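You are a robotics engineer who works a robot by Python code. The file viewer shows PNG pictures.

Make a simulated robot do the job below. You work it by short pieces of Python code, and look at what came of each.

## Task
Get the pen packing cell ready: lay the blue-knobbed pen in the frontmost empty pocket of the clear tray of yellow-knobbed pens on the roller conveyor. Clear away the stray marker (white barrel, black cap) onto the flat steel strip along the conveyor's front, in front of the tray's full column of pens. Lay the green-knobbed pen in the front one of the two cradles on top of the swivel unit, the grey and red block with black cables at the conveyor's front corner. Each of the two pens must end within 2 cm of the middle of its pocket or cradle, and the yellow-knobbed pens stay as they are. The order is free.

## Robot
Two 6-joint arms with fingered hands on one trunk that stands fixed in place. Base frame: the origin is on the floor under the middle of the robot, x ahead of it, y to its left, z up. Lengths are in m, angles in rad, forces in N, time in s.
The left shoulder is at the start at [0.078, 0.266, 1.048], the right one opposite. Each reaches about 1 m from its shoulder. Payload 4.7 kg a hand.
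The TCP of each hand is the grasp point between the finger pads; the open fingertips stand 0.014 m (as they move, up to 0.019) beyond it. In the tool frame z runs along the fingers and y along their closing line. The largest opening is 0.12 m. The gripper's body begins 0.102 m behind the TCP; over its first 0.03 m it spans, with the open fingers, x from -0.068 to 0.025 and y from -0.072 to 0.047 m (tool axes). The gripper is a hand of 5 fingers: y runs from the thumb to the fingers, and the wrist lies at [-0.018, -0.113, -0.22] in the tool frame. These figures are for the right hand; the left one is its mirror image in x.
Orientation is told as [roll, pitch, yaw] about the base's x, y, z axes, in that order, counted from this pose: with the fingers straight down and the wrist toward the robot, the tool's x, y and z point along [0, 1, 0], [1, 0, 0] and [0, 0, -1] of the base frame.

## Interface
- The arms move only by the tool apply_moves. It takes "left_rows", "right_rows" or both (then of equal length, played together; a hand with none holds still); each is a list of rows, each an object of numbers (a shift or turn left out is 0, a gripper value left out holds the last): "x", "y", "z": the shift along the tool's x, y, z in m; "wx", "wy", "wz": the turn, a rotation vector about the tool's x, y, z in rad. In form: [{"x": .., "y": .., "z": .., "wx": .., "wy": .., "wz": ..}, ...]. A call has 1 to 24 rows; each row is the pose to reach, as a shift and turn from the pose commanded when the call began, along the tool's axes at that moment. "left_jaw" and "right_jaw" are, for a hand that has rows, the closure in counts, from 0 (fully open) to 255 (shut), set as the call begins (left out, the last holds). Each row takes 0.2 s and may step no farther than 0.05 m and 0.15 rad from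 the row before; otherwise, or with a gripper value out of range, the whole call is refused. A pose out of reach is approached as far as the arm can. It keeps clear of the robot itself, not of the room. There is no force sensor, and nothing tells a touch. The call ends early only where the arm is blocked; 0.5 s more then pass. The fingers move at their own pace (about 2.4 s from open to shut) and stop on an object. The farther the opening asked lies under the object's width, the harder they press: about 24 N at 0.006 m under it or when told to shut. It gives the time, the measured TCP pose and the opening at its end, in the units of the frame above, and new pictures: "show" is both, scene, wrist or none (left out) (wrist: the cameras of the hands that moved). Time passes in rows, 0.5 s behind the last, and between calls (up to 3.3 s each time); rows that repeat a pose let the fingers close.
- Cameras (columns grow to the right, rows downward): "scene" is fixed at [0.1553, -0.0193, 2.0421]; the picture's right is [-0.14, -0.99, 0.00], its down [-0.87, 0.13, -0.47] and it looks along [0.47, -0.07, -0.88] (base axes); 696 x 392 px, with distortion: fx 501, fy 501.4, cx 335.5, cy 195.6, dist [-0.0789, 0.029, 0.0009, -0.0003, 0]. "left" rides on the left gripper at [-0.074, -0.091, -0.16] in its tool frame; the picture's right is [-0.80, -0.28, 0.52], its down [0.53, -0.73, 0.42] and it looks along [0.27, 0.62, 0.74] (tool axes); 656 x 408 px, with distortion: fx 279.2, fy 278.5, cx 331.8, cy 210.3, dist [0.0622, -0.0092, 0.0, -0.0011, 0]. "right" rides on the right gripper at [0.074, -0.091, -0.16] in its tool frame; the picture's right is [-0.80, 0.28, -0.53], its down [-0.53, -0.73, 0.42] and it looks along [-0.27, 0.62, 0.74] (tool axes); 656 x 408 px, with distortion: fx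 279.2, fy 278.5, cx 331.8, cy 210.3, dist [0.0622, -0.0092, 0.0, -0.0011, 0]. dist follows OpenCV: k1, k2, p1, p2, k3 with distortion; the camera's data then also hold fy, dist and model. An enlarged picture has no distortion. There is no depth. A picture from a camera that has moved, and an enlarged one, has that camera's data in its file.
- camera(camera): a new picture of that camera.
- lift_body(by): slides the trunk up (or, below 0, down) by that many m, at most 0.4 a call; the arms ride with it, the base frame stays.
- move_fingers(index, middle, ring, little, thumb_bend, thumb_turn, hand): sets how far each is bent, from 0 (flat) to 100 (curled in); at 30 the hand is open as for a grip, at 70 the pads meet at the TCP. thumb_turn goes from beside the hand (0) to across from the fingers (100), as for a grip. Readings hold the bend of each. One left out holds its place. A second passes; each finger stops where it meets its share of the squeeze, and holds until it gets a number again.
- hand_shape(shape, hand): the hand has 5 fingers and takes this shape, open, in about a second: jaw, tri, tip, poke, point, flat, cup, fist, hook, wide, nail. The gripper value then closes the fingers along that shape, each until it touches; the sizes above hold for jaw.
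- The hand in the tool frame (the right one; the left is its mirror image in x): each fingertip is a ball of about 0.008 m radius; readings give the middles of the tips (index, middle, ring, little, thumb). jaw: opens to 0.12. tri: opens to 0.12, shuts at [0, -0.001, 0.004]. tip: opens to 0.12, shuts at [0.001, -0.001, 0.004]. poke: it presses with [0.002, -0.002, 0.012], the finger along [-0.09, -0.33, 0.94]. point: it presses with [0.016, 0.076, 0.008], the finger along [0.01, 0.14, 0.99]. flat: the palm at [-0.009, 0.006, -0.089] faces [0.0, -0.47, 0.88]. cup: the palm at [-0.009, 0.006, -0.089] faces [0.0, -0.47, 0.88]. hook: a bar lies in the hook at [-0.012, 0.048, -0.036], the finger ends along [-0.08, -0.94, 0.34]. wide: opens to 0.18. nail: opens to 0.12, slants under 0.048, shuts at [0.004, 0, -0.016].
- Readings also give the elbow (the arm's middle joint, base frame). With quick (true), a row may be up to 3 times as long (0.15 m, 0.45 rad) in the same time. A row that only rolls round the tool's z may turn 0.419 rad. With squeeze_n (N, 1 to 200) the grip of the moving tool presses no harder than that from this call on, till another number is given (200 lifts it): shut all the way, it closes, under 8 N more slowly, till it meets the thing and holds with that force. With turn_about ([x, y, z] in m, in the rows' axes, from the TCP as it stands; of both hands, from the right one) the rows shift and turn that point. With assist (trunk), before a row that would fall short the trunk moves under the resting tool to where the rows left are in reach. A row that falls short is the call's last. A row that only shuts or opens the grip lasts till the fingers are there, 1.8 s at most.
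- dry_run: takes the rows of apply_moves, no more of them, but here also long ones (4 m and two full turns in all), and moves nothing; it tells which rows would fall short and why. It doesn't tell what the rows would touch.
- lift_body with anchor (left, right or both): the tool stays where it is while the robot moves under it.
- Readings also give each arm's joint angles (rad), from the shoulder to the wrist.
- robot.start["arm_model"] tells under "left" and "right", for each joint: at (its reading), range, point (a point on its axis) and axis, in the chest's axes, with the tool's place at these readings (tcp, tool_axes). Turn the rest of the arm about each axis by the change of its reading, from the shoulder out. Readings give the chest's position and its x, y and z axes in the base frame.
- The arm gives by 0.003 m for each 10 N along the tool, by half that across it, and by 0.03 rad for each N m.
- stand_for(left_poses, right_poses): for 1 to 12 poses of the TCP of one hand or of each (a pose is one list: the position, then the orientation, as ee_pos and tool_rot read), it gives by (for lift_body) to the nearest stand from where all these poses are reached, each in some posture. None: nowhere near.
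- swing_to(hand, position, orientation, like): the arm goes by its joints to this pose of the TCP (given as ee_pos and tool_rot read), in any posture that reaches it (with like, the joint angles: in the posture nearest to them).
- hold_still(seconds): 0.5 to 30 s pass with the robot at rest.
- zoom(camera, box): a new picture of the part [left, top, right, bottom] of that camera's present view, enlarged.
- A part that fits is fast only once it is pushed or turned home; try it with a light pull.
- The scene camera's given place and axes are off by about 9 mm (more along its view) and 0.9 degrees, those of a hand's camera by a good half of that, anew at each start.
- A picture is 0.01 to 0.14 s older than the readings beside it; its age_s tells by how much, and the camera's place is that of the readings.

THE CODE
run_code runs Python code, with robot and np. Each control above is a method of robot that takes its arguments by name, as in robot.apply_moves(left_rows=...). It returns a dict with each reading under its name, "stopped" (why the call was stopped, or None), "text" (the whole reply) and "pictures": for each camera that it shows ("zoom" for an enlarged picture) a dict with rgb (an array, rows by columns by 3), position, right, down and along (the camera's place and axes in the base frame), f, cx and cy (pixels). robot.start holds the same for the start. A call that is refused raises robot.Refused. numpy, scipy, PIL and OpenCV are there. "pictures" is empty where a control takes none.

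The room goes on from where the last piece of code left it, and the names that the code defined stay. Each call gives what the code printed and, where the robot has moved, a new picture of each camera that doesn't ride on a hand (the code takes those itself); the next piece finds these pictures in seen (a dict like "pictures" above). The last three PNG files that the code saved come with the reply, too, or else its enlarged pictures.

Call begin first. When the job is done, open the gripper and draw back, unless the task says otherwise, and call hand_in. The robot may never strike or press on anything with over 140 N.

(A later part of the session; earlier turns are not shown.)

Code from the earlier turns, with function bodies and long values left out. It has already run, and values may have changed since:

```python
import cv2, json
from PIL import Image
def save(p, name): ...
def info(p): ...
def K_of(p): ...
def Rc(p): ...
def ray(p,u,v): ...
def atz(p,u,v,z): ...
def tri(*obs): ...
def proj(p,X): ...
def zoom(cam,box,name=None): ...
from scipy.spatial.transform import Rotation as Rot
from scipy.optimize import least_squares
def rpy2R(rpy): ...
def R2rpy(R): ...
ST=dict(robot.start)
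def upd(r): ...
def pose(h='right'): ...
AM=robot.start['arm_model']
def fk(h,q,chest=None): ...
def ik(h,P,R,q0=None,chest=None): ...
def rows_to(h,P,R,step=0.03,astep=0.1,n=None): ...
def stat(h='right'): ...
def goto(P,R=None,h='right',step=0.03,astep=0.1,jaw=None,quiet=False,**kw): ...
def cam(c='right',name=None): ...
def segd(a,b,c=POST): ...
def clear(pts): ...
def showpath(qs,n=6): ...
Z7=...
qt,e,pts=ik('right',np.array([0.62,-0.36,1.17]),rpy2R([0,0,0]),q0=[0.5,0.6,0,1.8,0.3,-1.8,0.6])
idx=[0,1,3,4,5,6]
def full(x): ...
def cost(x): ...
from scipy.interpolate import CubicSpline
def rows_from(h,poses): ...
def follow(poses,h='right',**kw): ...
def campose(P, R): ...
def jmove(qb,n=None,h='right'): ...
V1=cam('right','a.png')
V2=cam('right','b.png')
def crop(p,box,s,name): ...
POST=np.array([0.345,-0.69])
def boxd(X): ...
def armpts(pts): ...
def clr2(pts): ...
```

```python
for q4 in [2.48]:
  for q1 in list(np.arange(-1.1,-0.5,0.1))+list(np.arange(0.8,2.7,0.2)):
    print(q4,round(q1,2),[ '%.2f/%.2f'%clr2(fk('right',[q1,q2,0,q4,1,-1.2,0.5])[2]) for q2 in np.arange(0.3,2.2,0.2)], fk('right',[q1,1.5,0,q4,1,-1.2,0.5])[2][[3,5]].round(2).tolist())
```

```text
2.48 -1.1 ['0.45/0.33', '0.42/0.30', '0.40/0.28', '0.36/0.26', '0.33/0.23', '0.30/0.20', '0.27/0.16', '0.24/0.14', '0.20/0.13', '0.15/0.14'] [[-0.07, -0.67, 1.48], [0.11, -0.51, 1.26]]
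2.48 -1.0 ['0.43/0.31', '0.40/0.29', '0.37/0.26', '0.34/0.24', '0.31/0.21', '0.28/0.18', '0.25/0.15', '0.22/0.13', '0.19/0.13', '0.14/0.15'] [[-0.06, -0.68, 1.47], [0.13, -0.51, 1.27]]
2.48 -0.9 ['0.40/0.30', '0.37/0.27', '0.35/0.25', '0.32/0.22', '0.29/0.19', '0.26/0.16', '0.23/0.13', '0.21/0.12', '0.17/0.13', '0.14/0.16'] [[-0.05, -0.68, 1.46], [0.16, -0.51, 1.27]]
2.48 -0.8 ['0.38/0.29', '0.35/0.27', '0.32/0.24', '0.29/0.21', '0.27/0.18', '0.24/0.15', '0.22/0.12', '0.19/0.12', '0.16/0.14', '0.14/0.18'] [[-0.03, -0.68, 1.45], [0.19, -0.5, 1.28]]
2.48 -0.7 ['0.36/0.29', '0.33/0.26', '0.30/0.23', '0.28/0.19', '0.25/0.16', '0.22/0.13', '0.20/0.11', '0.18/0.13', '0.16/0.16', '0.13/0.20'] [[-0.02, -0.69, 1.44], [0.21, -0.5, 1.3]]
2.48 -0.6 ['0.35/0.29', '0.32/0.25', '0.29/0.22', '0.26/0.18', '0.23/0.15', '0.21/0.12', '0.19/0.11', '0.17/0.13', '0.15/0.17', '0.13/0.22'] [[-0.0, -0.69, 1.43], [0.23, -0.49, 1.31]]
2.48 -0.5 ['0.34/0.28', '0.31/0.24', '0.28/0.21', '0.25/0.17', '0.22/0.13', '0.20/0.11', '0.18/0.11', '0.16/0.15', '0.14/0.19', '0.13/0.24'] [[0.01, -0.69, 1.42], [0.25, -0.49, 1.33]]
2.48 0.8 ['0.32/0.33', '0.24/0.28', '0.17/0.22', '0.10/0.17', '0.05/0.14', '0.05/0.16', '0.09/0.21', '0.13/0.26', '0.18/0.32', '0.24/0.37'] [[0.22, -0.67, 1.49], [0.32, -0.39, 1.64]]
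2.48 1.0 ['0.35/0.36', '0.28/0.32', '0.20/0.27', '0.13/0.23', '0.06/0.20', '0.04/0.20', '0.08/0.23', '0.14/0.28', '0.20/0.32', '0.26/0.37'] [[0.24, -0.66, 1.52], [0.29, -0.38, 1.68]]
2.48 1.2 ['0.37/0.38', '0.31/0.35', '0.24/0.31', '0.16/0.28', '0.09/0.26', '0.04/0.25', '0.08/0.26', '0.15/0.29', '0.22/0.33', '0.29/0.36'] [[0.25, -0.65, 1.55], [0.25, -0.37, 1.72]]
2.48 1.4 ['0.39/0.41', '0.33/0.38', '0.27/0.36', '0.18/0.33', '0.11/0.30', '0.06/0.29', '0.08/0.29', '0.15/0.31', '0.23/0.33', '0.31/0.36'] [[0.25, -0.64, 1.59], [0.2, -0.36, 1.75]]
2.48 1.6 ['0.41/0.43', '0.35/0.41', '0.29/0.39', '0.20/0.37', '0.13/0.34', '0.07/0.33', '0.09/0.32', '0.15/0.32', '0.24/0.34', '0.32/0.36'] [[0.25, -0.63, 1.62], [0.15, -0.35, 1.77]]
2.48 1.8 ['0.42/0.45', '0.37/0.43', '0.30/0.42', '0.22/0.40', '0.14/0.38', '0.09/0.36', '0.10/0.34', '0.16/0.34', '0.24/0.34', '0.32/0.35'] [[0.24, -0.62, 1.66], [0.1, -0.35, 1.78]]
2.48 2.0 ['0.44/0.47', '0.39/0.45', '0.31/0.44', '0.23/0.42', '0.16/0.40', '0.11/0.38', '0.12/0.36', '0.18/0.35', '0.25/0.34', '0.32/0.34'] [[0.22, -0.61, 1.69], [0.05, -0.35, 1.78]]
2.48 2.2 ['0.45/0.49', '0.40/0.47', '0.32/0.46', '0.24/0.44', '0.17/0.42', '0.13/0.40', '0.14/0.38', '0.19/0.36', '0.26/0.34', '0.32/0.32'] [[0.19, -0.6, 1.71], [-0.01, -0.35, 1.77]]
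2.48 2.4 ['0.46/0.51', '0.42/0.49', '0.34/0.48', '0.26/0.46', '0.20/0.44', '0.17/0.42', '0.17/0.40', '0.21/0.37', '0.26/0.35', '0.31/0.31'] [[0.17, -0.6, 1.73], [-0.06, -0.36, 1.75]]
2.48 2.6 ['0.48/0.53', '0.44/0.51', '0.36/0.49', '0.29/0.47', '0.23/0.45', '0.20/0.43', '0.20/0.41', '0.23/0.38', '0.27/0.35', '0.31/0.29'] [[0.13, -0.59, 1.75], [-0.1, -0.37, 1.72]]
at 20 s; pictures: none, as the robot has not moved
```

```python
def handpts(P,R):
    T=np.array([[0,0.07,0],[0,-0.07,0],[-0.05,0.07,-0.02],[-0.02,0,-0.1],[-0.02,-0.05,-0.16],[0.074,-0.091,-0.16],[-0.018,-0.113,-0.22]])
    return P+T@R.T
def handclr(P,R):
    H=handpts(P,R)
    b=boxd(H).min(); p=np.linalg.norm(H[:,:2]-POST,axis=1).min()-0.03
    front=-((H[:,:2]-[0.6,-0.40])@np.array([0.683,-0.73]))   # >0 in front of conveyor
    c=np.linalg.norm([np.maximum(0,front),np.maximum(0,H[:,2]-1.03)],axis=0).min()
    body=np.linalg.norm([np.maximum(0,H[:,0]-0.13),np.maximum(0,np.abs(H[:,1])-0.18)],axis=0).min()
    return np.array([b,p,c,body])
qn=np.array(ST['right_joint angles'])
W=np.array([qn,[0.3,2.42,0,2.4,1.8,-1.1,0.6],[-0.4,2.35,0,2.46,1.2,-0.7,0.7],[-0.85,2.0,0,2.47,0.5,-0.7,0.7],[-0.88,1.5,0,2.47,0.2,-0.8,0.7],[-0.7,1.0,0,2.47,0.2,-0.95,0.6],[-0.3,0.65,0,2.45,0.35,-1.3,0.5],[0.2,0.52,0,2.33,0.5,-1.65,0.45],qt])
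d=np.r_[0,np.cumsum(np.linalg.norm(np.diff(W,axis=0),axis=1))]
from scipy.interpolate import PchipInterpolator
QP2=PchipInterpolator(d,W)(np.linspace(0,d[-1],61))
for q in QP2[::2]:
    p,R,pts=fk('right',q); print(q.round(2),p.round(2),R2rpy(R).round(2),'elb',pts[3].round(2),np.round(clr2(pts),2),handclr(p,R).round(2))
```

```text
[ 0.96  2.39  0.    2.19  2.04 -1.84  0.38] [ 0.23 -0.5   1.63] [-0.58  0.16 -0.12] elb [-0.07 -0.57  1.71] [0.32 0.41] [0.38 0.13 0.61 0.17]
[ 0.85  2.4   0.    2.24  2.03 -1.67  0.43] [ 0.27 -0.48  1.61] [-0.56  0.16 -0.08] elb [-0.05 -0.57  1.72] [0.31 0.41] [0.37 0.14 0.58 0.17]
[ 0.73  2.41  0.    2.29  1.99 -1.52  0.48] [ 0.3  -0.47  1.58] [-0.53  0.16 -0.04] elb [-0.04 -0.56  1.74] [0.29 0.42] [0.35 0.15 0.54 0.18]
[ 0.6   2.42  0.    2.33  1.95 -1.38  0.52] [ 0.33 -0.46  1.54] [-0.51  0.18 -0.01] elb [-0.02 -0.55  1.75] [0.28 0.42] [0.33 0.17 0.51 0.19]
[ 0.48  2.42  0.    2.37  1.89 -1.26  0.56] [ 0.35 -0.46  1.51] [-0.49  0.19  0.03] elb [ 0.01 -0.55  1.76] [0.26 0.42] [0.31 0.19 0.47 0.21]
[ 0.35  2.42  0.    2.39  1.83 -1.14  0.59] [ 0.37 -0.46  1.47] [-0.46  0.22  0.07] elb [ 0.03 -0.55  1.77] [0.25 0.42] [0.29 0.2  0.43 0.22]
[ 0.22  2.42  0.    2.41  1.76 -1.04  0.62] [ 0.38 -0.46  1.43] [-0.44  0.26  0.1 ] elb [ 0.06 -0.55  1.77] [0.23 0.42] [0.27 0.2  0.39 0.23]
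[ 0.08  2.41  0.    2.43  1.66 -0.93  0.64] [ 0.39 -0.46  1.39] [-0.41  0.29  0.15] elb [ 0.09 -0.55  1.77] [0.21 0.42] [0.24 0.19 0.34 0.25]
[-0.06  2.4   0.    2.44  1.54 -0.84  0.67] [ 0.4  -0.46  1.34] [-0.38  0.32  0.22] elb [ 0.11 -0.56  1.76] [0.19 0.4 ] [0.22 0.18 0.3  0.25]
[-0.2   2.38  0.    2.45  1.41 -0.76  0.69] [ 0.39 -0.47  1.3 ] [-0.36  0.36  0.29] elb [ 0.14 -0.56  1.75] [0.17 0.37] [0.2  0.17 0.25 0.26]
[-0.33  2.36  0.    2.46  1.28 -0.71  0.7 ] [ 0.38 -0.48  1.26] [-0.35  0.4   0.36] elb [ 0.16 -0.57  1.73] [0.16 0.33] [0.18 0.16 0.21 0.26]
[-0.45  2.34  0.    2.46  1.14 -0.7   0.7 ] [ 0.37 -0.49  1.23] [-0.36  0.45  0.42] elb [ 0.17 -0.58  1.71] [0.14 0.3 ] [0.16 0.14 0.18 0.27]
[-0.58  2.29  0.    2.46  0.99 -0.7   0.7 ] [ 0.35 -0.51  1.19] [-0.35  0.49  0.48] elb [ 0.18 -0.6   1.69] [0.13 0.26] [0.13 0.13 0.15 0.27]
[-0.7   2.21  0.    2.47  0.82 -0.7   0.7 ] [ 0.32 -0.52  1.15] [-0.34  0.5   0.54] elb [ 0.17 -0.62  1.66] [0.12 0.22] [0.11 0.12 0.12 0.27]
[-0.79  2.12  0.    2.47  0.66 -0.7   0.7 ] [ 0.3  -0.53  1.12] [-0.33  0.48  0.59] elb [ 0.15 -0.64  1.63] [0.13 0.18] [0.09 0.13 0.1  0.28]
[-0.85  2.02  0.    2.47  0.52 -0.7   0.7 ] [ 0.29 -0.53  1.1 ] [-0.33  0.43  0.61] elb [ 0.12 -0.66  1.6 ] [0.15 0.15] [0.08 0.13 0.1  0.28]
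[-0.86  1.89  0.    2.47  0.39 -0.71  0.7 ] [ 0.29 -0.54  1.09] [-0.36  0.34  0.58] elb [ 0.08 -0.68  1.56] [0.17 0.13] [0.07 0.13 0.09 0.28]
[-0.87  1.71  0.    2.47  0.27 -0.75  0.7 ] [ 0.28 -0.54  1.07] [-0.39  0.24  0.51] elb [ 0.02 -0.69  1.52] [0.2  0.12] [0.07 0.13 0.08 0.28]
[-0.88  1.53  0.    2.47  0.2  -0.79  0.7 ] [ 0.27 -0.54  1.05] [-0.38  0.16  0.39] elb [-0.04 -0.68  1.46] [0.22 0.13] [0.07 0.11 0.08 0.27]
[-0.86  1.35  0.    2.47  0.2  -0.84  0.69] [ 0.26 -0.53  1.03] [-0.32  0.09  0.26] elb [-0.09 -0.67  1.41] [0.24 0.15] [0.09 0.11 0.08 0.25]
[-0.79  1.16  0.    2.47  0.2  -0.89  0.64] [ 0.27 -0.51  1.02] [-0.27  0.    0.16] elb [-0.12 -0.64  1.34] [0.25 0.16] [0.12 0.12 0.08 0.23]
[-0.7   1.    0.    2.47  0.2  -0.95  0.6 ] [ 0.29 -0.49  1.01] [-0.22 -0.07  0.07] elb [-0.13 -0.61  1.28] [0.26 0.18] [0.15 0.13 0.07 0.21]
[-0.61  0.88  0.    2.47  0.22 -1.03  0.57] [ 0.32 -0.47  1.01] [-0.16 -0.11  0.  ] elb [-0.12 -0.58  1.22] [0.26 0.18] [0.18 0.15 0.07 0.2 ]
[-0.48  0.76  0.    2.46  0.27 -1.14  0.54] [ 0.35 -0.44  1.01] [-0.08 -0.12 -0.05] elb [-0.09 -0.55  1.17] [0.26 0.19] [0.21 0.18 0.06 0.2 ]
[-0.35  0.68  0.    2.45  0.33 -1.26  0.51] [ 0.39 -0.4   1.02] [-0.   -0.12 -0.07] elb [-0.04 -0.53  1.13] [0.26 0.18] [0.23 0.22 0.06 0.21]
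[-0.21  0.62  0.    2.44  0.38 -1.37  0.49] [ 0.43 -0.38  1.03] [ 0.05 -0.13 -0.06] elb [ 0.01 -0.51  1.1 ] [0.26 0.17] [0.26 0.26 0.06 0.23]
[-0.06  0.56  0.    2.41  0.43 -1.47  0.47] [ 0.47 -0.35  1.06] [ 0.09 -0.13 -0.03] elb [ 0.08 -0.5   1.09] [0.25 0.16] [0.29 0.28 0.07 0.26]
[ 0.09  0.53  0.    2.37  0.47 -1.58  0.46] [ 0.51 -0.32  1.09] [ 0.12 -0.13  0.  ] elb [ 0.14 -0.48  1.08] [0.23 0.15] [0.32 0.29 0.09 0.29]
[ 0.24  0.52  0.    2.31  0.51 -1.68  0.45] [ 0.55 -0.31  1.12] [ 0.1  -0.11  0.04] elb [ 0.21 -0.47  1.1 ] [0.22 0.17] [0.35 0.31 0.11 0.32]
[ 0.37  0.55  0.    2.21  0.54 -1.76  0.43] [ 0.59 -0.33  1.14] [ 0.06 -0.07  0.04] elb [ 0.26 -0.48  1.12] [0.2  0.17] [0.38 0.32 0.12 0.36]
[ 0.5   0.61  0.    2.08  0.57 -1.84  0.41] [ 0.62 -0.36  1.17] [0. 0. 0.] elb [ 0.3  -0.49  1.16] [0.17 0.18] [0.41 0.32 0.14 0.41]
at 20 s; pictures: none, as the robot has not moved
```

```python
Qb=PchipInterpolator(d,W)(np.linspace(0,d[-1],25))
def full2(x):
    Q=Qb.copy(); Q[1:-1,4:7]=x.reshape(-1,3); return Q
def cost2(x):
    Q=full2(x); res=list((np.diff(Q[:,4:],2,axis=0)*1.5).ravel())+list((np.diff(Q[:,4:],axis=0)*0.3).ravel())
    for q in Q[1:-1]:
        p,R,pts=fk('right',q); c=handclr(p,R)
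        res+=list(20*np.maximum(0,np.array([0.16,0.16,0.12,0.14])-c))
    return np.array(res)
x0=Qb[1:-1,4:7].ravel().copy()
lo=np.tile([-2.7,-1.9,-2.8],23);hi=np.tile([2.7,-0.5,2.8],23)
s=least_squares(cost2,np.clip(x0,lo+1e-3,hi-1e-3),bounds=(lo,hi),max_nfev=30)
Qo=full2(s.x)
for q in Qo:
    p,R,pts=fk('right',q); print(q.round(2),p.round(2),R2rpy(R).round(2),'elb',pts[3].round(2),np.round(clr2(pts),2),handclr(p,R).round(2))
```

```text
[ 0.96  2.39  0.    2.19  2.04 -1.84  0.38] [ 0.23 -0.5   1.63] [-0.58  0.16 -0.12] elb [-0.07 -0.57  1.71] [0.32 0.41] [0.38 0.13 0.61 0.17]
[ 0.82  2.4   0.    2.26  2.06 -1.59  0.37] [ 0.28 -0.47  1.6 ] [-0.53  0.19  0.02] elb [-0.05 -0.57  1.73] [0.3  0.42] [0.37 0.16 0.56 0.17]
[ 0.67  2.41  0.    2.31  2.05 -1.38  0.36] [ 0.32 -0.45  1.55] [-0.48  0.22  0.13] elb [-0.03 -0.56  1.75] [0.29 0.42] [0.34 0.19 0.52 0.17]
[ 0.51  2.42  0.    2.36  2.02 -1.21  0.36] [ 0.35 -0.44  1.5 ] [-0.43  0.26  0.22] elb [ 0.   -0.55  1.76] [0.27 0.42] [0.32 0.22 0.47 0.19]
[ 0.35  2.42  0.    2.39  1.98 -1.06  0.36] [ 0.36 -0.43  1.46] [-0.38  0.3   0.29] elb [ 0.03 -0.55  1.77] [0.25 0.42] [0.29 0.22 0.42 0.2 ]
[ 0.19  2.42  0.    2.41  1.92 -0.93  0.36] [ 0.37 -0.43  1.41] [-0.32  0.35  0.34] elb [ 0.06 -0.55  1.77] [0.23 0.42] [0.27 0.22 0.37 0.22]
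[ 0.01  2.41  0.    2.43  1.85 -0.83  0.36] [ 0.37 -0.43  1.35] [-0.25  0.41  0.39] elb [ 0.1  -0.55  1.77] [0.2  0.41] [0.24 0.21 0.32 0.23]
[-0.17  2.39  0.    2.45  1.78 -0.74  0.37] [ 0.35 -0.43  1.3 ] [-0.17  0.48  0.44] elb [ 0.13 -0.56  1.75] [0.18 0.38] [0.21 0.21 0.27 0.24]
[-0.33  2.36  0.    2.46  1.71 -0.68  0.37] [ 0.33 -0.44  1.25] [-0.08  0.54  0.49] elb [ 0.16 -0.57  1.73] [0.16 0.33] [0.19 0.2  0.23 0.24]
[-0.48  2.33  0.    2.46  1.63 -0.64  0.37] [ 0.3  -0.45  1.21] [-0.    0.59  0.54] elb [ 0.18 -0.59  1.71] [0.14 0.29] [0.17 0.21 0.19 0.24]
[-0.64  2.25  0.    2.47  1.56 -0.61  0.37] [ 0.25 -0.45  1.17] [0.11 0.64 0.58] elb [ 0.18 -0.61  1.67] [0.12 0.24] [0.16 0.2  0.18 0.24]
[-0.77  2.14  0.    2.47  1.48 -0.61  0.37] [ 0.21 -0.45  1.13] [0.22 0.66 0.6 ] elb [ 0.16 -0.64  1.63] [0.13 0.19] [0.16 0.19 0.18 0.24]
[-0.85  2.02  0.    2.47  1.4  -0.63  0.37] [ 0.18 -0.45  1.11] [0.29 0.64 0.6 ] elb [ 0.12 -0.66  1.6 ] [0.15 0.15] [0.16 0.19 0.19 0.24]
[-0.87  1.85  0.    2.47  1.32 -0.66  0.37] [ 0.16 -0.44  1.09] [0.32 0.57 0.55] elb [ 0.07 -0.68  1.55] [0.18 0.13] [0.14 0.19 0.21 0.24]
[-0.88  1.62  0.    2.47  1.25 -0.71  0.37] [ 0.15 -0.42  1.06] [0.37 0.49 0.46] elb [-0.01 -0.69  1.49] [0.21 0.12] [0.13 0.21 0.23 0.22]
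[-0.87  1.4   0.    2.47  1.17 -0.77  0.38] [ 0.14 -0.4   1.04] [0.41 0.41 0.37] elb [-0.07 -0.67  1.42] [0.24 0.14] [0.15 0.24 0.24 0.21]
[-0.79  1.16  0.    2.47  1.1  -0.86  0.38] [ 0.17 -0.36  1.02] [0.44 0.3  0.29] elb [-0.12 -0.64  1.34] [0.25 0.16] [0.17 0.25 0.24 0.2 ]
[-0.68  0.97  0.    2.47  1.03 -0.95  0.38] [ 0.21 -0.34  1.01] [0.45 0.19 0.23] elb [-0.13 -0.6   1.26] [0.26 0.18] [0.18 0.26 0.23 0.17]
[-0.55  0.82  0.    2.47  0.96 -1.05  0.39] [ 0.27 -0.31  1.01] [0.45 0.1  0.2 ] elb [-0.11 -0.57  1.19] [0.26 0.19] [0.2  0.26 0.21 0.16]
[-0.39  0.69  0.    2.46  0.89 -1.17  0.39] [ 0.33 -0.29  1.02] [0.43 0.01 0.19] elb [-0.06 -0.53  1.14] [0.26 0.18] [0.23 0.26 0.18 0.17]
[-0.21  0.62  0.    2.44  0.82 -1.29  0.4 ] [ 0.39 -0.28  1.04] [ 0.38 -0.06  0.2 ] elb [ 0.01 -0.51  1.1 ] [0.26 0.17] [0.26 0.27 0.15 0.19]
[-0.02  0.55  0.    2.4   0.76 -1.42  0.4 ] [ 0.46 -0.27  1.08] [ 0.31 -0.11  0.2 ] elb [ 0.09 -0.49  1.08] [0.24 0.16] [0.29 0.28 0.13 0.23]
[ 0.17  0.52  0.    2.34  0.7  -1.56  0.41] [ 0.52 -0.27  1.11] [ 0.23 -0.13  0.19] elb [ 0.18 -0.48  1.09] [0.23 0.16] [0.34 0.3  0.12 0.28]
[ 0.34  0.54  0.    2.24  0.63 -1.7   0.41] [ 0.57 -0.3   1.14] [ 0.13 -0.09  0.14] elb [ 0.25 -0.48  1.12] [0.2  0.17] [0.37 0.32 0.13 0.34]
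[ 0.5   0.61  0.    2.08  0.57 -1.84  0.41] [ 0.62 -0.36  1.17] [0. 0. 0.] elb [ 0.3  -0.49  1.16] [0.17 0.18] [0.41 0.32 0.14 0.41]
at 20 s; pictures: none, as the robot has not moved
```

```python
Qf=CubicSpline(np.arange(25),Qo)(np.linspace(0,24,49))
def runQ(Qs,chunk=6):
    for i in range(0,len(Qs),chunk):
        Qc=Qs[i:i+chunk]
        r=upd(robot.apply_moves(right_rows=rows_from('right',[fk('right',q)[:2] for q in Qc])))
        qa=np.array(ST['right_joint angles']); dq=np.abs(qa-Qc[-1]).max()
        print(i,qa.round(2),'dq',round(dq,3),np.round(clr2(fk('right',qa)[2]),3),r['stopped'],ST['chest position'][2])
        if r['stopped'] or dq>0.2: return False
    return True
ok=runQ(Qf[1:25]); stat()
```

```text
0 [ 0.52  2.42  0.    2.36  2.03 -1.21  0.36] dq 0.009 [0.27 0.42] None 1.4463
6 [ 0.02  2.4   0.    2.44  1.85 -0.83  0.38] dq 0.013 [0.203 0.412] None 1.4456
12 [-0.45  2.28  0.    2.47  1.63 -0.69  0.37] dq 0.05 [0.138 0.288] None 1.4457
18 [-0.86  2.04  0.    2.47  1.38 -0.6   0.4 ] dq 0.025 [0.146 0.155] None 1.4456
t 27.6 pos [ 0.1812 -0.4515  1.1067] rot [0.278 0.639 0.59 ] w 0.1198 elbow [ 0.125 -0.659  1.6  ] q [-0.86  2.04  0.    2.47  1.38 -0.6   0.4 ] chest [0.002 0.    1.446] stopped None
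at 28 s; pictures: scene
```

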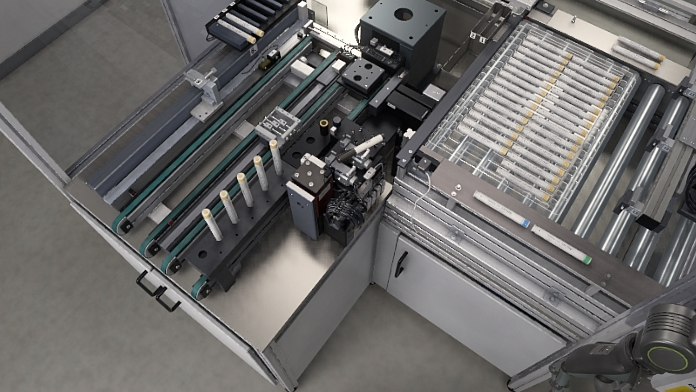

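```python
ok=runQ(Qf[25:37],chunk=3); stat()
```

```text
0 [-0.85  1.95  0.    2.48  1.38 -0.65  0.36] dq 0.214 [0.161 0.142] None 1.4467
t 28.4 pos [ 0.1701 -0.4463  1.0998] rot [0.313 0.613 0.593] w 0.1198 elbow [ 0.102 -0.672  1.576] q [-0.85  1.95  0.    2.48  1.38 -0.65  0.36] chest [ 0.002 -0.002  1.447] stopped None
at 28 s; pictures: scene
```

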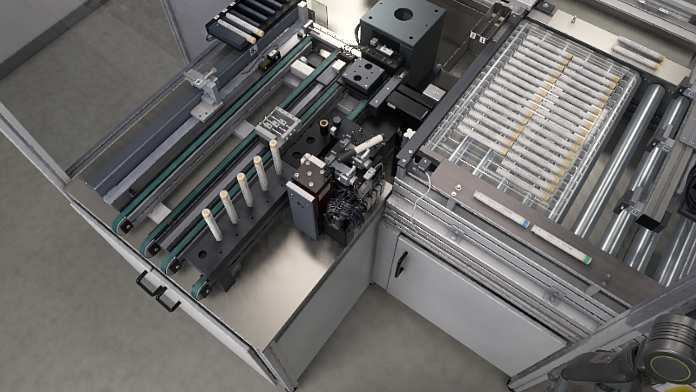

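```python
print(ST['text'])
print(Qf[27], fk('right',Qf[27])[0], R2rpy(fk('right',Qf[27])[1]))
print(robot.dry_run(right_rows=rows_from('right',[fk('right',q)[:2] for q in Qf[26:40]]))['text'])
```

```text
time_s: 28.4
left_ee_pos: [0.4423, 0.4053, 1.529]
left_tool_rot: [0.002, 0.002, -0.001]
left_gripper_width: 0.1195
left_shape: jaw
left_bend: [30.0, 30.0, 30.0, 30.0, 30.0, 97.0]
left_fingertips: [[-0.0074, 0.0681, 0.0039], [0.013, 0.0682, 0.0043], [0.0334, 0.0694, 0.0003], [0.0503, 0.0666, -0.022], [0.0006, -0.0692, 0.0026]]
left_joint angles: [0.389, 2.37, 0.0, 2.161, 2.079, -0.944, 0.646]
left_elbow: [0.0316, 0.5639, 1.7533]
right_ee_pos: [0.1701, -0.4463, 1.0998]
right_tool_rot: [0.313, 0.613, 0.593]
right_gripper_width: 0.1198
right_shape: jaw
right_bend: [30.0, 30.0, 30.0, 30.0, 30.0, 97.0]
right_fingertips: [[0.0069, 0.0677, 0.0042], [-0.0129, 0.0675, 0.0051], [-0.0329, 0.0693, -0.0004], [-0.0506, 0.0675, -0.0223], [-0.0001, -0.069, 0.0044]]
right_joint angles: [-0.85, 1.95, 0.0, 2.475, 1.379, -0.648, 0.363]
right_elbow: [0.1018, -0.6716, 1.5761]
right hand out of reach, approached as far as the arm can: row 1 (row 1: joint 3 at its end (1 is at the shoulder); short by 0.004 m and 0.017 rad)
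right joints allow a turn about the tool's z of: [0.0, -0.175]
trunk travel left (down, up): [-0.923, 0.017]
chest position: [0.0017, -0.0015, 1.4467]
chest axes: [[1.0, 0.0001, -0.0012], [-0.0001, 1.0, 0.0006], [0.0012, -0.0006, 1.0]]
[-0.8724  1.7362  0.      2.47    1.2863 -0.6806  0.3733] [ 0.1541 -0.4325  1.0738] [0.3466 0.5248 0.5088]
every row is in reach
right fingertips at the last pose, as now bent (base frame): [[0.423, -0.262, 1.034], [0.427, -0.279, 1.025], [0.432, -0.299, 1.022], [0.434, -0.324, 1.035], [0.29, -0.295, 1.028]]
at 28 s; pictures: scene
```

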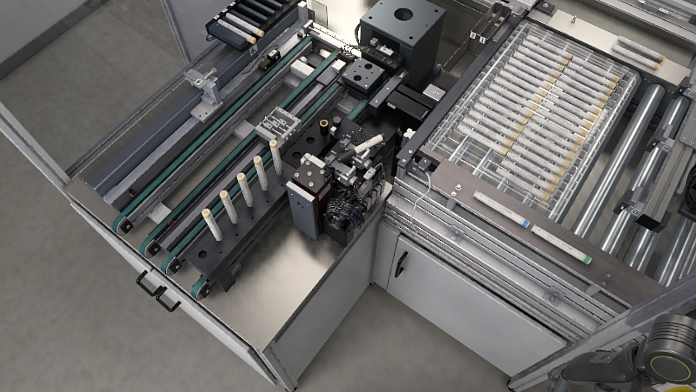

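```python
Qf[:,3]=np.minimum(Qf[:,3],2.46)
def relrows(Qc):
    p0,R0_,_=fk('right',ST['right_joint angles'])
    out=[]
    for q in Qc:
        P,R,_=fk('right',q)
        out.append(dict(zip(['x','y','z','wx','wy','wz'],map(float,np.r_[R0_.T@(P-p0),Rot.from_matrix(R0_.T@R).as_rotvec()]))))
    return out
def runQ(Qs,chunk=6):
    for i in range(0,len(Qs),chunk):
        Qc=Qs[i:i+chunk]
        r=upd(robot.apply_moves(right_rows=relrows(Qc)))
        qa=np.array(ST['right_joint angles']); dq=np.abs(qa-Qc[-1]).max()
        print(i,qa.round(2),'dq',round(dq,3),np.round(clr2(fk('right',qa)[2]),3),r['stopped'],[l for l in r['text'].split('\n') if 'out of reach' in l])
        if r['stopped'] or dq>0.15: return False
    return True
ok=runQ(Qf[26:38],chunk=3); stat()
```

```text
0 [-0.9   1.65  0.    2.46  1.24 -0.67  0.39] dq 0.036 [0.206 0.115] None []
3 [-0.83  1.27  0.    2.46  1.14 -0.83  0.38] dq 0.014 [0.245 0.152] None []
6 [-0.68  0.98  0.    2.46  1.03 -0.94  0.38] dq 0.008 [0.257 0.175] None []
9 [-0.47  0.74  0.    2.46  0.92 -1.12  0.38] dq 0.013 [0.264 0.192] None []
t 33.1 pos [ 0.2939 -0.2975  1.0142] rot [0.444 0.054 0.199] w 0.1198 elbow [-0.086 -0.544  1.158] q [-0.47  0.74  0.    2.46  0.92 -1.12  0.38] chest [ 0.002 -0.     1.446] stopped None
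at 33 s; pictures: scene
```

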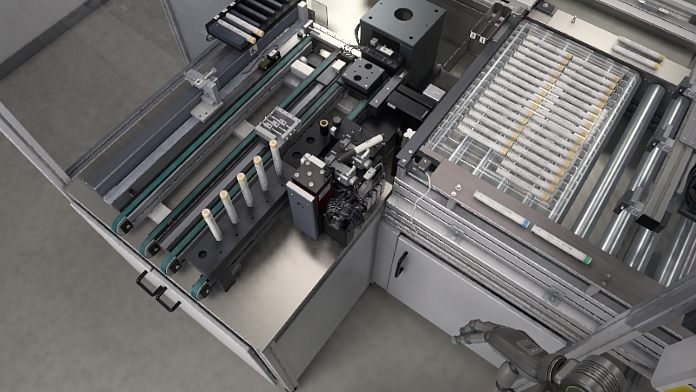

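```python
ok=runQ(Qf[38:],chunk=6); stat()
V3=cam('right','a.png')
```

```text
0 [ 0.07  0.53  0.    2.38  0.72 -1.48  0.4 ] dq 0.006 [0.234 0.153] None []
6 [ 0.49  0.61  0.    2.08  0.57 -1.84  0.42] dq 0.008 [0.171 0.174] None []
t 36.3 pos [ 0.6224 -0.361   1.1684] rot [ 0.006  0.006 -0.003] w 0.1198 elbow [ 0.3   -0.494  1.163] q [ 0.49  0.61  0.    2.08  0.57 -1.84  0.42] chest [ 0.004 -0.     1.446] stopped None
at 36 s; pictures: scene, a.png
```

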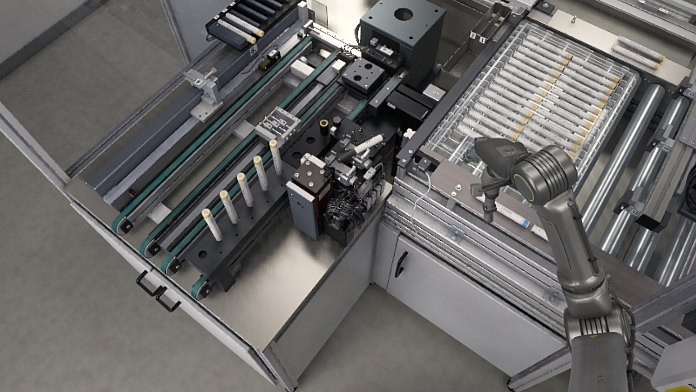

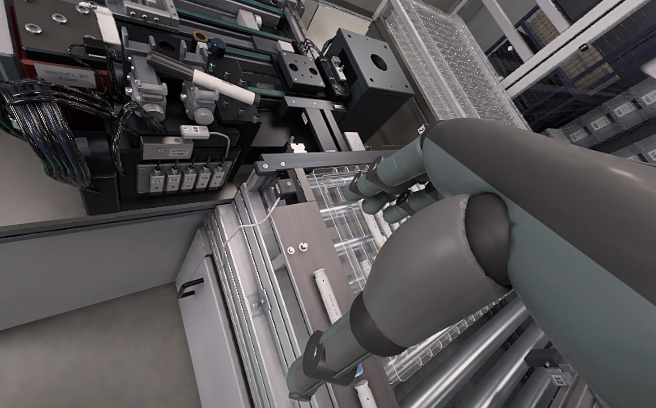

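```python
from scipy.spatial.transform import Slerp
def check(P,R,P0=None,R0_=None,q=None,n=6):
    if P0 is None: P0,R0_=pose()
    q=np.array(ST['right_joint angles']) if q is None else q
    sl=Slerp([0,1],Rot.from_matrix([R0_,R])); mc=np.array([9,9.]); me=0; mm=9
    rg=np.array(AM['right']['range'])[idx]
    for s in np.linspace(0,1,n+1)[1:]:
        q,e,pts=ik('right',P0+(np.array(P)-P0)*s,sl(s).as_matrix(),q0=q)
        mc=np.minimum(mc,clr2(pts)); me=max(me,e); mm=min(mm,np.minimum(q[idx]-rg[:,0],rg[:,1]-q[idx]).min())
    return dict(q=q,clr=mc,err=me,lim=mm,elbow=pts[3])
def sgo(P,R=None,minclr=0.105,**kw):
    if R is None: R=pose()[1]
    c=check(P,R)
    if c['err']>1e-3 or c['clr'].min()<minclr or c['lim']<0.035:
        raise RuntimeError('unsafe %s'%c)
    r=goto(P,R,**kw)
    for l in r['text'].split('\n'):
        if 'out of reach' in l: print(l)
    if r['stopped']: raise RuntimeError('stopped')
    return r
for P,rpy in [((0.72,-0.30,1.17),(0,0,0)),((0.80,-0.28,1.16),(0,0,-0.6)),((0.78,-0.26,1.16),(0,0,0.8)),((0.85,-0.2,1.16),(0,0,1.2)),((0.75,-0.50,1.12),(0,0,-0.5)),((0.78,-0.50,1.12),(0,0,0.3)),((0.62,-0.52,1.12),(0,0,-0.4)),((0.6,-0.5,1.12),(0,0,0.3)),((0.61,-0.47,1.0),(0,0,-0.82)),((0.61,-0.47,1.1),(0,0,-0.82)),((0.51,-0.57,1.0),(0,0,-0.82)),((0.51,-0.57,1.08),(0,0,-0.82))]:
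    c=check(P,rpy2R(rpy)); print(P,rpy,c['q'].round(2),c['clr'].round(3),round(c['err'],4),round(c['lim'],2),c['elbow'].round(2))
```

```text
(0.72, -0.3, 1.17) (0, 0, 0) [ 0.68  0.38  0.    1.8   0.33 -1.8   0.26] [0.188 0.2  ] 0.0 0.16 [ 0.38 -0.39  1.17]
(0.8, -0.28, 1.16) (0, 0, -0.6) [ 0.86  0.19  0.    1.44 -0.2  -1.78  0.65] [0.209 0.226] 0.0 0.12 [ 0.43 -0.3   1.2 ]
(0.78, -0.26, 1.16) (0, 0, 0.8) [ 0.85  0.42  0.    1.33  0.82 -1.61 -0.51] [0.185 0.2  ] 0.0 0.22 [ 0.43 -0.39  1.22]
(0.85, -0.2, 1.16) (0, 0, 1.2) [ 1.18  0.33  0.    0.61  0.91 -1.51 -1.11] [0.193 0.213] 0.0 0.24 [ 0.5  -0.32  1.34]
(0.75, -0.5, 1.12) (0, 0, -0.5) [ 0.62  0.62  0.    1.5   0.28 -1.57  0.55] [0.166 0.175] 0.0 0.21 [ 0.35 -0.49  1.2 ]
(0.78, -0.5, 1.12) (0, 0, 0.3) [ 0.71  0.72  0.    1.18  0.87 -1.34 -0.34] [0.137 0.159] 0.0 0.28 [ 0.37 -0.51  1.24]
(0.62, -0.52, 1.12) (0, 0, -0.4) [ 0.33  0.85  0.    1.9   0.54 -1.6   0.67] [0.095 0.065] 0.0 0.21 [ 0.23 -0.58  1.19]
(0.6, -0.5, 1.12) (0, 0, 0.3) [ 0.26  0.99  0.    1.83  1.07 -1.31  0.01] [0.056 0.027] 0.0 0.26 [ 0.2  -0.62  1.23]
(0.61, -0.47, 1.0) (0, 0, -0.82) [ 0.27  0.46  0.    1.84 -0.03 -1.69  0.87] [0.181 0.171] 0.0 0.19 [ 0.22 -0.45  1.09]
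(0.61, -0.47, 1.1) (0, 0, -0.82) [ 0.39  0.57  0.    1.98  0.1  -1.93  0.89] [0.173 0.165] 0.0 0.07 [ 0.27 -0.49  1.13]
(0.51, -0.57, 1.0) (0, 0, -0.82) [ 0.01  0.79  0.    1.98  0.27 -1.55  1.04] [0.13  0.079] 0.0 0.21 [ 0.11 -0.57  1.15]
(0.51, -0.57, 1.08) (0, 0, -0.82) [ 0.07  0.96  0.    2.1   0.43 -1.69  1.14] [0.106 0.042] 0.0 0.19 [ 0.13 -0.62  1.2 ]
at 36 s; pictures: none, as the robot has not moved
```

```python
VIEWS=[]
def view(name=None,tiles=True):
    p=cam('right',name); P,R=pose()
    v=dict(P=P,R=R,full=p,tiles=[])
    if tiles:
        for box in [[0,0,328,204],[328,0,656,204],[0,204,328,408],[164,50,492,254]]:
            v['tiles'].append(zoom('right',box))
    VIEWS.append(v); return v
def zoomat(X,half=60,name=None,c='right'):
    p=cam(c); u,v=proj(p,X)[0]; H,W_=p['rgb'].shape[:2]
    hh=half*H/W_
    u=np.clip(u,half,W_-half); v=np.clip(v,hh,H-hh)
    return zoom(c,[float(u-half),float(v-hh),float(u+half),float(v+hh)],name)
v=view()
sgo((0.72,-0.30,1.17),rpy2R((0,0,0))); v=view(); v['cr']=zoomat([0.79,-0.16,1.04],90,'a.png')
sgo((0.78,-0.26,1.16),rpy2R((0,0,0.8))); v=view('b.png'); v['cr']=zoomat([0.79,-0.16,1.04],90,'c.png')
```

```text
t 38.3 pos [ 0.7215 -0.3017  1.1718] rot [-0.008  0.006  0.003] w 0.1198 elbow [ 0.376 -0.397  1.169] q [ 0.69  0.39  0.    1.8   0.34 -1.8   0.26] chest [0.005 0.    1.446] stopped None
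t 40.4 pos [ 0.7792 -0.2591  1.1607] rot [ 0.    -0.007  0.802] w 0.1198 elbow [ 0.423 -0.392  1.222] q [ 0.84  0.42  0.    1.35  0.83 -1.61 -0.5 ] chest [0.006 0.    1.446] stopped None
at 40 s; pictures: scene, a.png, b.png, c.png
```

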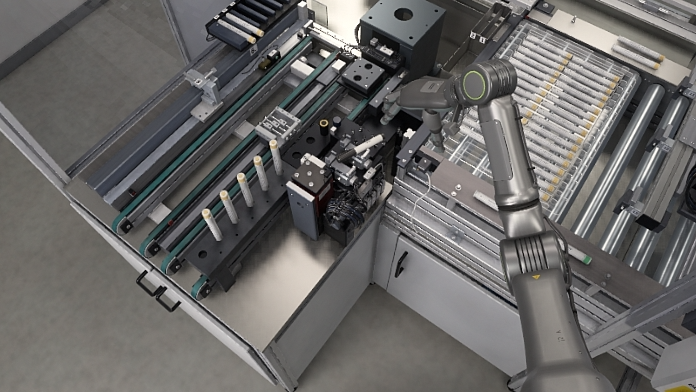

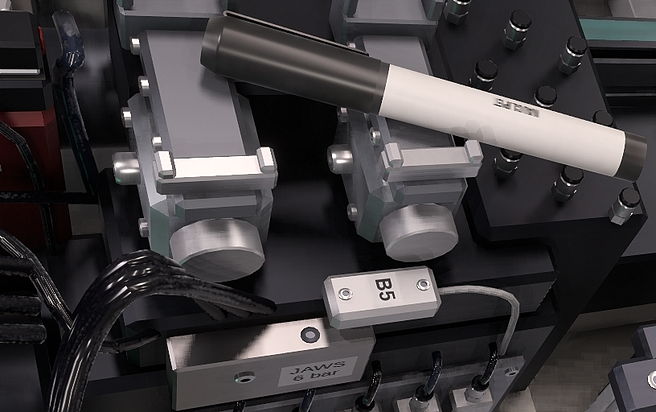

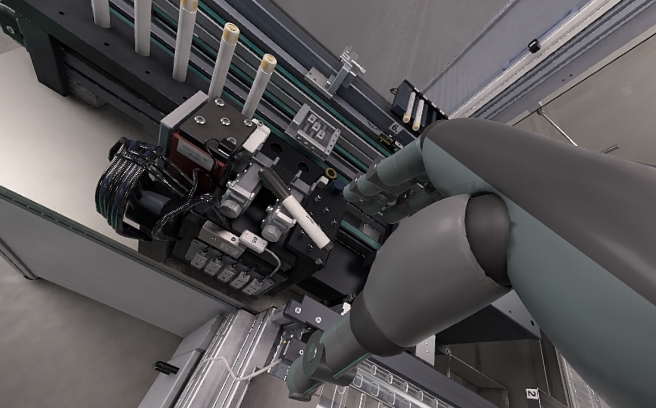

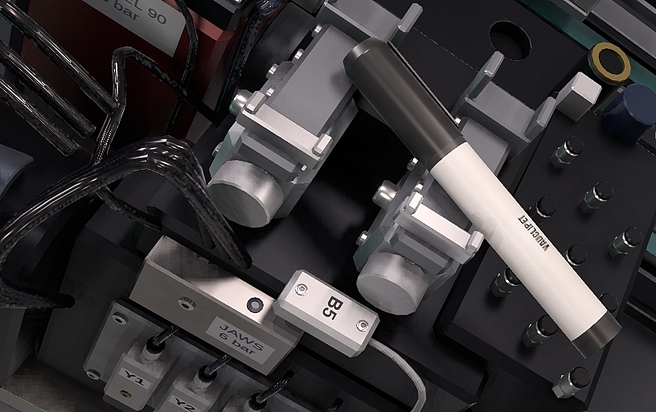

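```python
sgo((0.83,-0.2,1.16),rpy2R((0,0,0.1))); v=view(); v['cr']=zoomat([0.785,-0.155,1.04],100,'a.png')
sgo((0.80,-0.26,1.16),rpy2R((0,0,-0.7))); v=view(); v['cr']=zoomat([0.785,-0.155,1.04],100,'b.png')
sgo((0.80,-0.47,1.13),rpy2R((0,0,-0.6))); v=view('c.png')
```

```text
t 42.5 pos [ 0.83   -0.1993  1.1606] rot [-0.003  0.002  0.094] w 0.1198 elbow [ 0.443 -0.295  1.213] q [ 0.9   0.2   0.    1.35  0.19 -1.57  0.13] chest [0.006 0.003 1.446] stopped None
t 44.5 pos [ 0.8006 -0.2591  1.1581] rot [ 0.007 -0.003 -0.695] w 0.1198 elbow [ 0.43  -0.271  1.199] q [ 0.87  0.14  0.    1.43 -0.29 -1.81  0.74] chest [0.006 0.002 1.447] stopped None
t 47.3 pos [ 0.7991 -0.4717  1.1321] rot [-0.003 -0.002 -0.602] w 0.1198 elbow [ 0.397 -0.442  1.213] q [ 0.76  0.53  0.    1.35  0.13 -1.58  0.61] chest [0.004 0.    1.446] stopped None
at 47 s; pictures: scene, a.png, b.png, c.png
```

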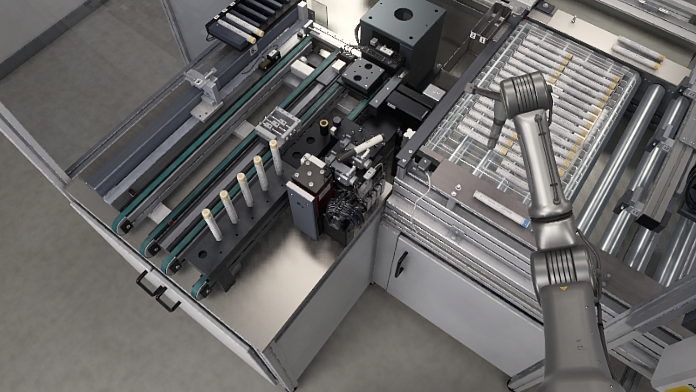

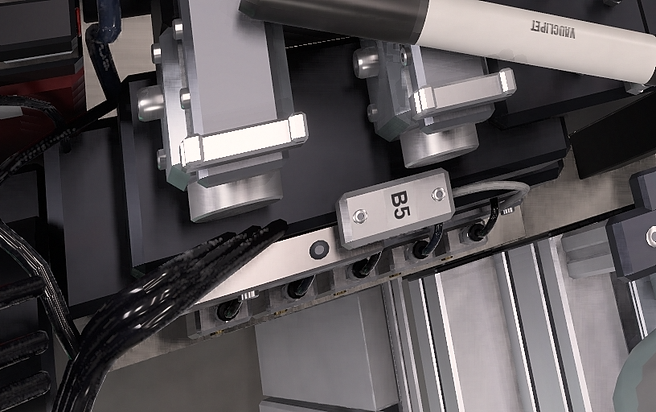

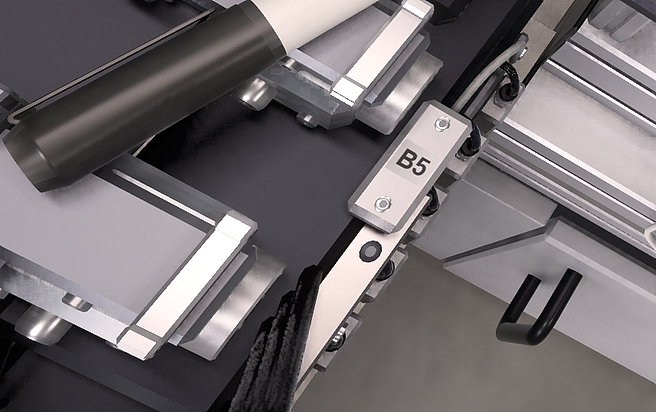

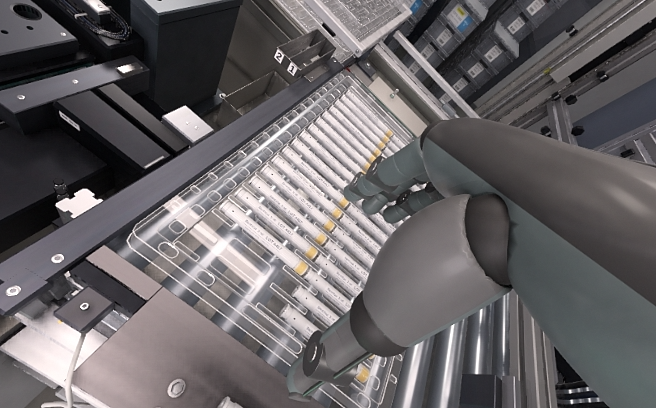

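```python
v['tr']=zoom('right',[120,170,360,380],'a.png')
sgo((0.76,-0.50,1.12),rpy2R((0,0,0.2))); v=view(); v['tr']=zoomat([0.79,-0.46,0.96],130,'b.png')
sgo((0.68,-0.44,1.12),rpy2R((0,0,-0.9))); v=view(); v['tr']=zoomat([0.79,-0.46,0.96],130,'c.png')
```

```text
t 50.4 pos [ 0.7581 -0.4982  1.1188] rot [-0.001  0.002  0.197] w 0.1198 elbow [ 0.342 -0.525  1.226] q [ 0.64  0.74  0.    1.33  0.82 -1.36 -0.16] chest [0.005 0.001 1.446] stopped None
t 53.7 pos [ 0.6802 -0.4431  1.1204] rot [-0.002  0.006 -0.898] w 0.1198 elbow [ 0.338 -0.431  1.15 ] q [ 0.57  0.47  0.    1.78 -0.05 -1.95  0.87] chest [0.005 0.001 1.446] stopped None
at 54 s; pictures: scene, a.png, b.png, c.png
```

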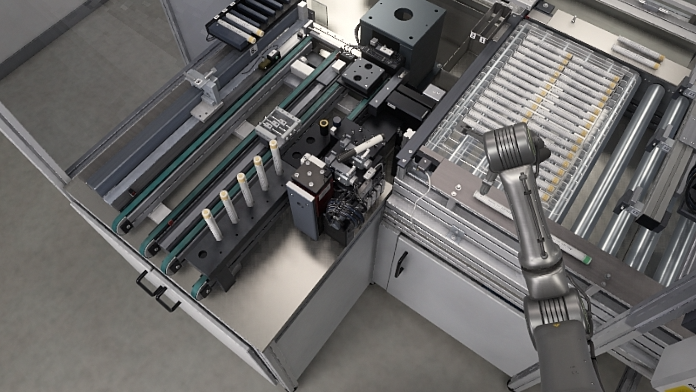

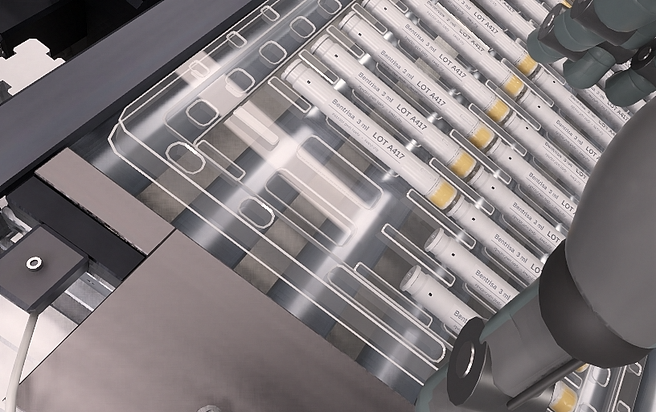

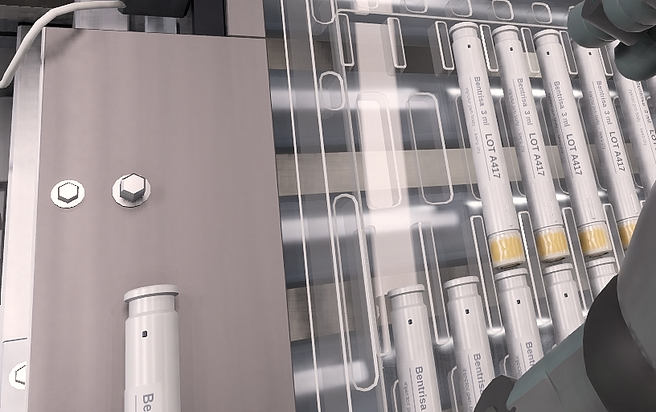

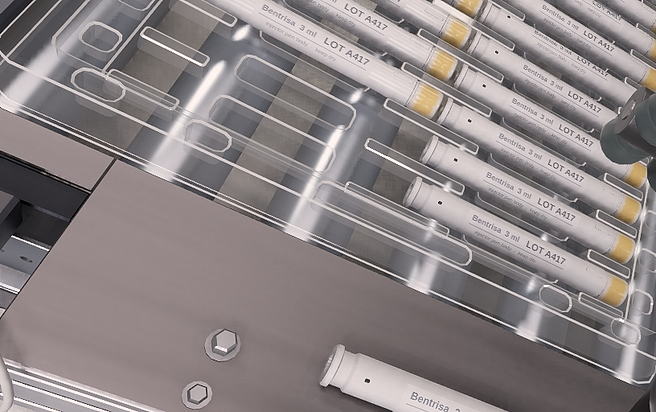

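```python
sift=cv2.SIFT_create(contrastThreshold=0.02)
HANDPOLY=np.array([[335,195],[375,150],[415,130],[430,112],[500,112],[656,160],[656,408],[280,408],[283,370],[310,325],[345,295],[375,240],[350,215]])
def feats(v):
    D=[];DS=[]
    for t in v['tiles']+[v[k] for k in('cr','tr') if k in v]:
        g=cv2.cvtColor(t['rgb'],cv2.COLOR_RGB2GRAY); g=cv2.createCLAHE(2.0,(4,4)).apply(g)
        kp,ds=sift.detectAndCompute(g,None)
        if not kp: continue
        uv=np.array([k.pt for k in kp])
        d=np.c_[(uv[:,0]-t['cx'])/t['f'],(uv[:,1]-t['cy'])/t.get('fy',t['f']),np.ones(len(uv))]
        px=d[:,:2]*279+[332,210]
        keep=np.array([cv2.pointPolygonTest(HANDPOLY.astype(np.float32),tuple(map(float,p)),True)<-3 for p in px])
        D.append(d[keep]);DS.append(ds[keep])
    D=np.vstack(D);DS=np.vstack(DS); DS=np.sqrt(DS/DS.sum(1,keepdims=True))
    v['d']=D/np.linalg.norm(D,axis=1,keepdims=True); v['ds']=DS.astype(np.float32)
for v in VIEWS: feats(v)
print([len(v['d']) for v in VIEWS])
def match(a,b,tol=0.02):
    da=a['d']@Rc(a['full']).T; db=b['d']@Rc(b['full']).T
    base=np.array(b['full']['position'])-a['full']['position']; base/=np.linalg.norm(base)
    n=np.cross(base,da); n/=np.linalg.norm(n,axis=1,keepdims=True)
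    E=np.abs(n@db.T); S=2-2*a['ds']@b['ds'].T
    S[E>tol]=9
    j=S.argmin(1); best=S[np.arange(len(j)),j]
    far=(b['d'][j]@b['d'].T)<np.cos(0.006)
    sec=np.where(far,S,9).min(1)
    ok=(best<0.45*sec)&(best<0.25)
    return [(i,j[i]) for i in np.where(ok)[0]]
M={}
for i in range(len(VIEWS)):
    for j in range(i+1,len(VIEWS)):
        M[i,j]=match(VIEWS[i],VIEWS[j])
print({k:len(m) for k,m in M.items()})
```

```text
[3559, 4584, 3881, 4145, 4152, 4645, 3225, 4965]
{(0, 1): 526, (0, 2): 137, (0, 3): 117, (0, 4): 60, (0, 5): 70, (0, 6): 192, (0, 7): 52, (1, 2): 343, (1, 3): 355, (1, 4): 145, (1, 5): 66, (1, 6): 170, (1, 7): 20, (2, 3): 148, (2, 4): 37, (2, 5): 6, (2, 6): 43, (2, 7): 7, (3, 4): 265, (3, 5): 33, (3, 6): 62, (3, 7): 29, (4, 5): 231, (4, 6): 41, (4, 7): 42, (5, 6): 291, (5, 7): 355, (6, 7): 152}
at 54 s; pictures: none, as the robot has not moved
```

```python
def corr(p,x,dv=None):
    C=Rc(p); o=np.array(p['position'])+C@x[3:6]; C=C@Rot.from_rotvec(x[:3]).as_matrix()
    if dv is not None: C=Rot.from_rotvec(dv[:3]).as_matrix()@C; o=o+dv[3:]
    return o,C
nv=len(VIEWS)
def resid(x,MM,raw=False):
    cams=[corr(v['full'],x,x[6+6*i:12+6*i]) for i,v in enumerate(VIEWS)]
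    out={}
    for (i,j),m in MM.items():
        if len(m)==0: out[i,j]=np.zeros(0); continue
        m=np.array(m); da=VIEWS[i]['d'][m[:,0]]@cams[i][1].T; db=VIEWS[j]['d'][m[:,1]]@cams[j][1].T
        b=cams[j][0]-cams[i][0]; b/=np.linalg.norm(b)
        na=np.cross(b,da); nb=np.cross(b,db)
        out[i,j]=(na*db).sum(1)/np.sqrt((na**2).sum(1)+(nb**2).sum(1))
    if raw: return out
    pri=np.r_[x[:3]/0.008,x[3:6]/0.004,(x[6:].reshape(-1,6)/np.array([.001]*3+[.0004]*3)).ravel()]
    return np.r_[np.concatenate(list(out.values()))/0.001,pri*2]
x=np.zeros(6+6*nv)
for fs in [5,2,1]:
    s=least_squares(resid,x,args=(M,),loss='cauchy',f_scale=fs,x_scale=0.001); x=s.x
o=resid(x,M,True); M2={k:[m for m,e in zip(M[k],o[k]) if abs(e)<0.0015] for k in M}
s=least_squares(resid,x,args=(M2,),x_scale=0.001); x=s.x
print(x[:6]); print(x[6:].reshape(-1,6)); o=resid(x,M2,True); print(sum(len(m) for m in M2.values()),np.std(np.concatenate(list(o.values()))))
print(np.sqrt(np.diag(np.linalg.inv(s.jac.T@s.jac)))[:6])
XC=x[:6].copy()
```

```text
[-0.0032 -0.0109  0.001  -0.0006  0.0003 -0.001 ]
[[ 0.0012  0.0022  0.0001  0.0003 -0.0001  0.0007]
 [-0.0014 -0.0002 -0.0012 -0.      0.0001  0.0006]
 [-0.001  -0.0012 -0.0002  0.0002 -0.0002  0.0002]
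 [-0.0009  0.      0.0004 -0.0002  0.0003 -0.0004]
 [-0.      0.0006 -0.0005  0.     -0.0001 -0.0004]
 [ 0.0014 -0.002   0.0015  0.0001 -0.0001 -0.0005]
 [ 0.0015 -0.0017 -0.0004 -0.0002  0.0002  0.0009]
 [ 0.0002  0.0004  0.0004 -0.0002  0.     -0.0011]]
2596 0.00060229485161303
[0.0005 0.0005 0.0006 0.0011 0.0009 0.0015]
at 54 s; pictures: none, as the robot has not moved
```

```python
def fix(p,dv=None):
    o,C=corr(p,XC,dv); q=dict(p); q.update(position=o,right=C[:,0],down=C[:,1],along=C[:,2]); return q
for i,v in enumerate(VIEWS):
    dv=x[6+6*i:12+6*i]
    v['F']={k:fix(v[k],dv) for k in ('full','cr','tr') if k in v}; v['FT']=[fix(t,dv) for t in v['tiles']]
F=[v['F'] for v in VIEWS]
print('bolt1',tri((F[6]['tr'],131,186),(F[7]['tr'],223,341)))
print('bolt2',tri((F[6]['tr'],68,192),(F[7]['tr'],197,393)))
print('strip corner',tri((F[5]['tr'],176,229),(F[6]['tr'],266,39),(F[7]['tr'],117,158)))
print('blue dot',tri((F[6]['tr'],144.5,334),(F[7]['tr'],367,380.5)))
print('R1 dot',tri((F[5]['tr'],429,295),(F[6]['tr'],410,322),(F[7]['tr'],440,202)))
print('R2 dot',tri((F[5]['tr'],452,257),(F[6]['tr'],470,312),(F[7]['tr'],455,159)))
print('R3 dot',tri((F[5]['tr'],478,218),(F[6]['tr'],517,301),(F[7]['tr'],472,114)))
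print('B5 s1',tri((F[1]['cr'],345,294),(F[2]['cr'],302,289),(F[3]['cr'],360,216),(F[4]['cr'],383,204)))
print('B5 s2',tri((F[1]['cr'],423,284),(F[2]['cr'],362,325),(F[3]['cr'],438,194),(F[4]['cr'],442,124)))
print('front cradle R post a',tri((F[1]['cr'],163,157),(F[2]['cr'],252,103),(F[3]['cr'],189,144),(F[4]['cr'],136,343)))
print('front cradle R post b',tri((F[1]['cr'],266,155),(F[2]['cr'],322,142),(F[3]['cr'],297,126),(F[4]['cr'],234,227)))
print('back cradle R post a',tri((F[1]['cr'],392,150),(F[2]['cr'],414,200),(F[3]['cr'],425,97),(F[4]['cr'],349,89)))
print('back cradle R post b',tri((F[1]['cr'],473,148),(F[2]['cr'],477,238),(F[3]['cr'],507,79),(F[4]['cr'],417,7)))
```

```text
bolt1 (array([ 0.7438, -0.3938,  0.9594]), [0.0004, 0.0004])
bolt2 (array([ 0.7284, -0.379 ,  0.9561]), [0.0001, 0.0001])
strip corner (array([ 0.8366, -0.383 ,  0.9537]), [0.0004, 0.0002, 0.0003])
blue dot (array([ 0.7039, -0.4381,  0.9701]), [0.0, 0.0])
R1 dot (array([ 0.7788, -0.5254,  0.9406]), [0.0007, 0.0003, 0.0005])
R2 dot (array([ 0.8006, -0.5472,  0.941 ]), [0.0017, 0.0015, 0.0007])
R3 dot (array([ 0.8214, -0.5664,  0.9486]), [0.0012, 0.0026, 0.0019])
B5 s1 (array([ 0.7947, -0.1678,  0.9819]), [0.0002, 0.0002, 0.0002, 0.0002])
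B5 s2 (array([ 0.8123, -0.1852,  0.9819]), [0.0002, 0.0001, 0.0002, 0.0002])
front cradle R post a (array([ 0.7795, -0.1168,  1.029 ]), [0.0014, 0.0015, 0.0009, 0.0008])
front cradle R post b (array([ 0.7964, -0.1351,  1.0313]), [0.0005, 0.0004, 0.0002, 0.0002])
back cradle R post a (array([ 0.8213, -0.1596,  1.0309]), [0.0003, 0.0003, 0.0005, 0.0004])
back cradle R post b (array([ 0.8388, -0.1771,  1.0312]), [0.0003, 0.0003, 0.0004, 0.0004])
at 54 s; pictures: none, as the robot has not moved
```

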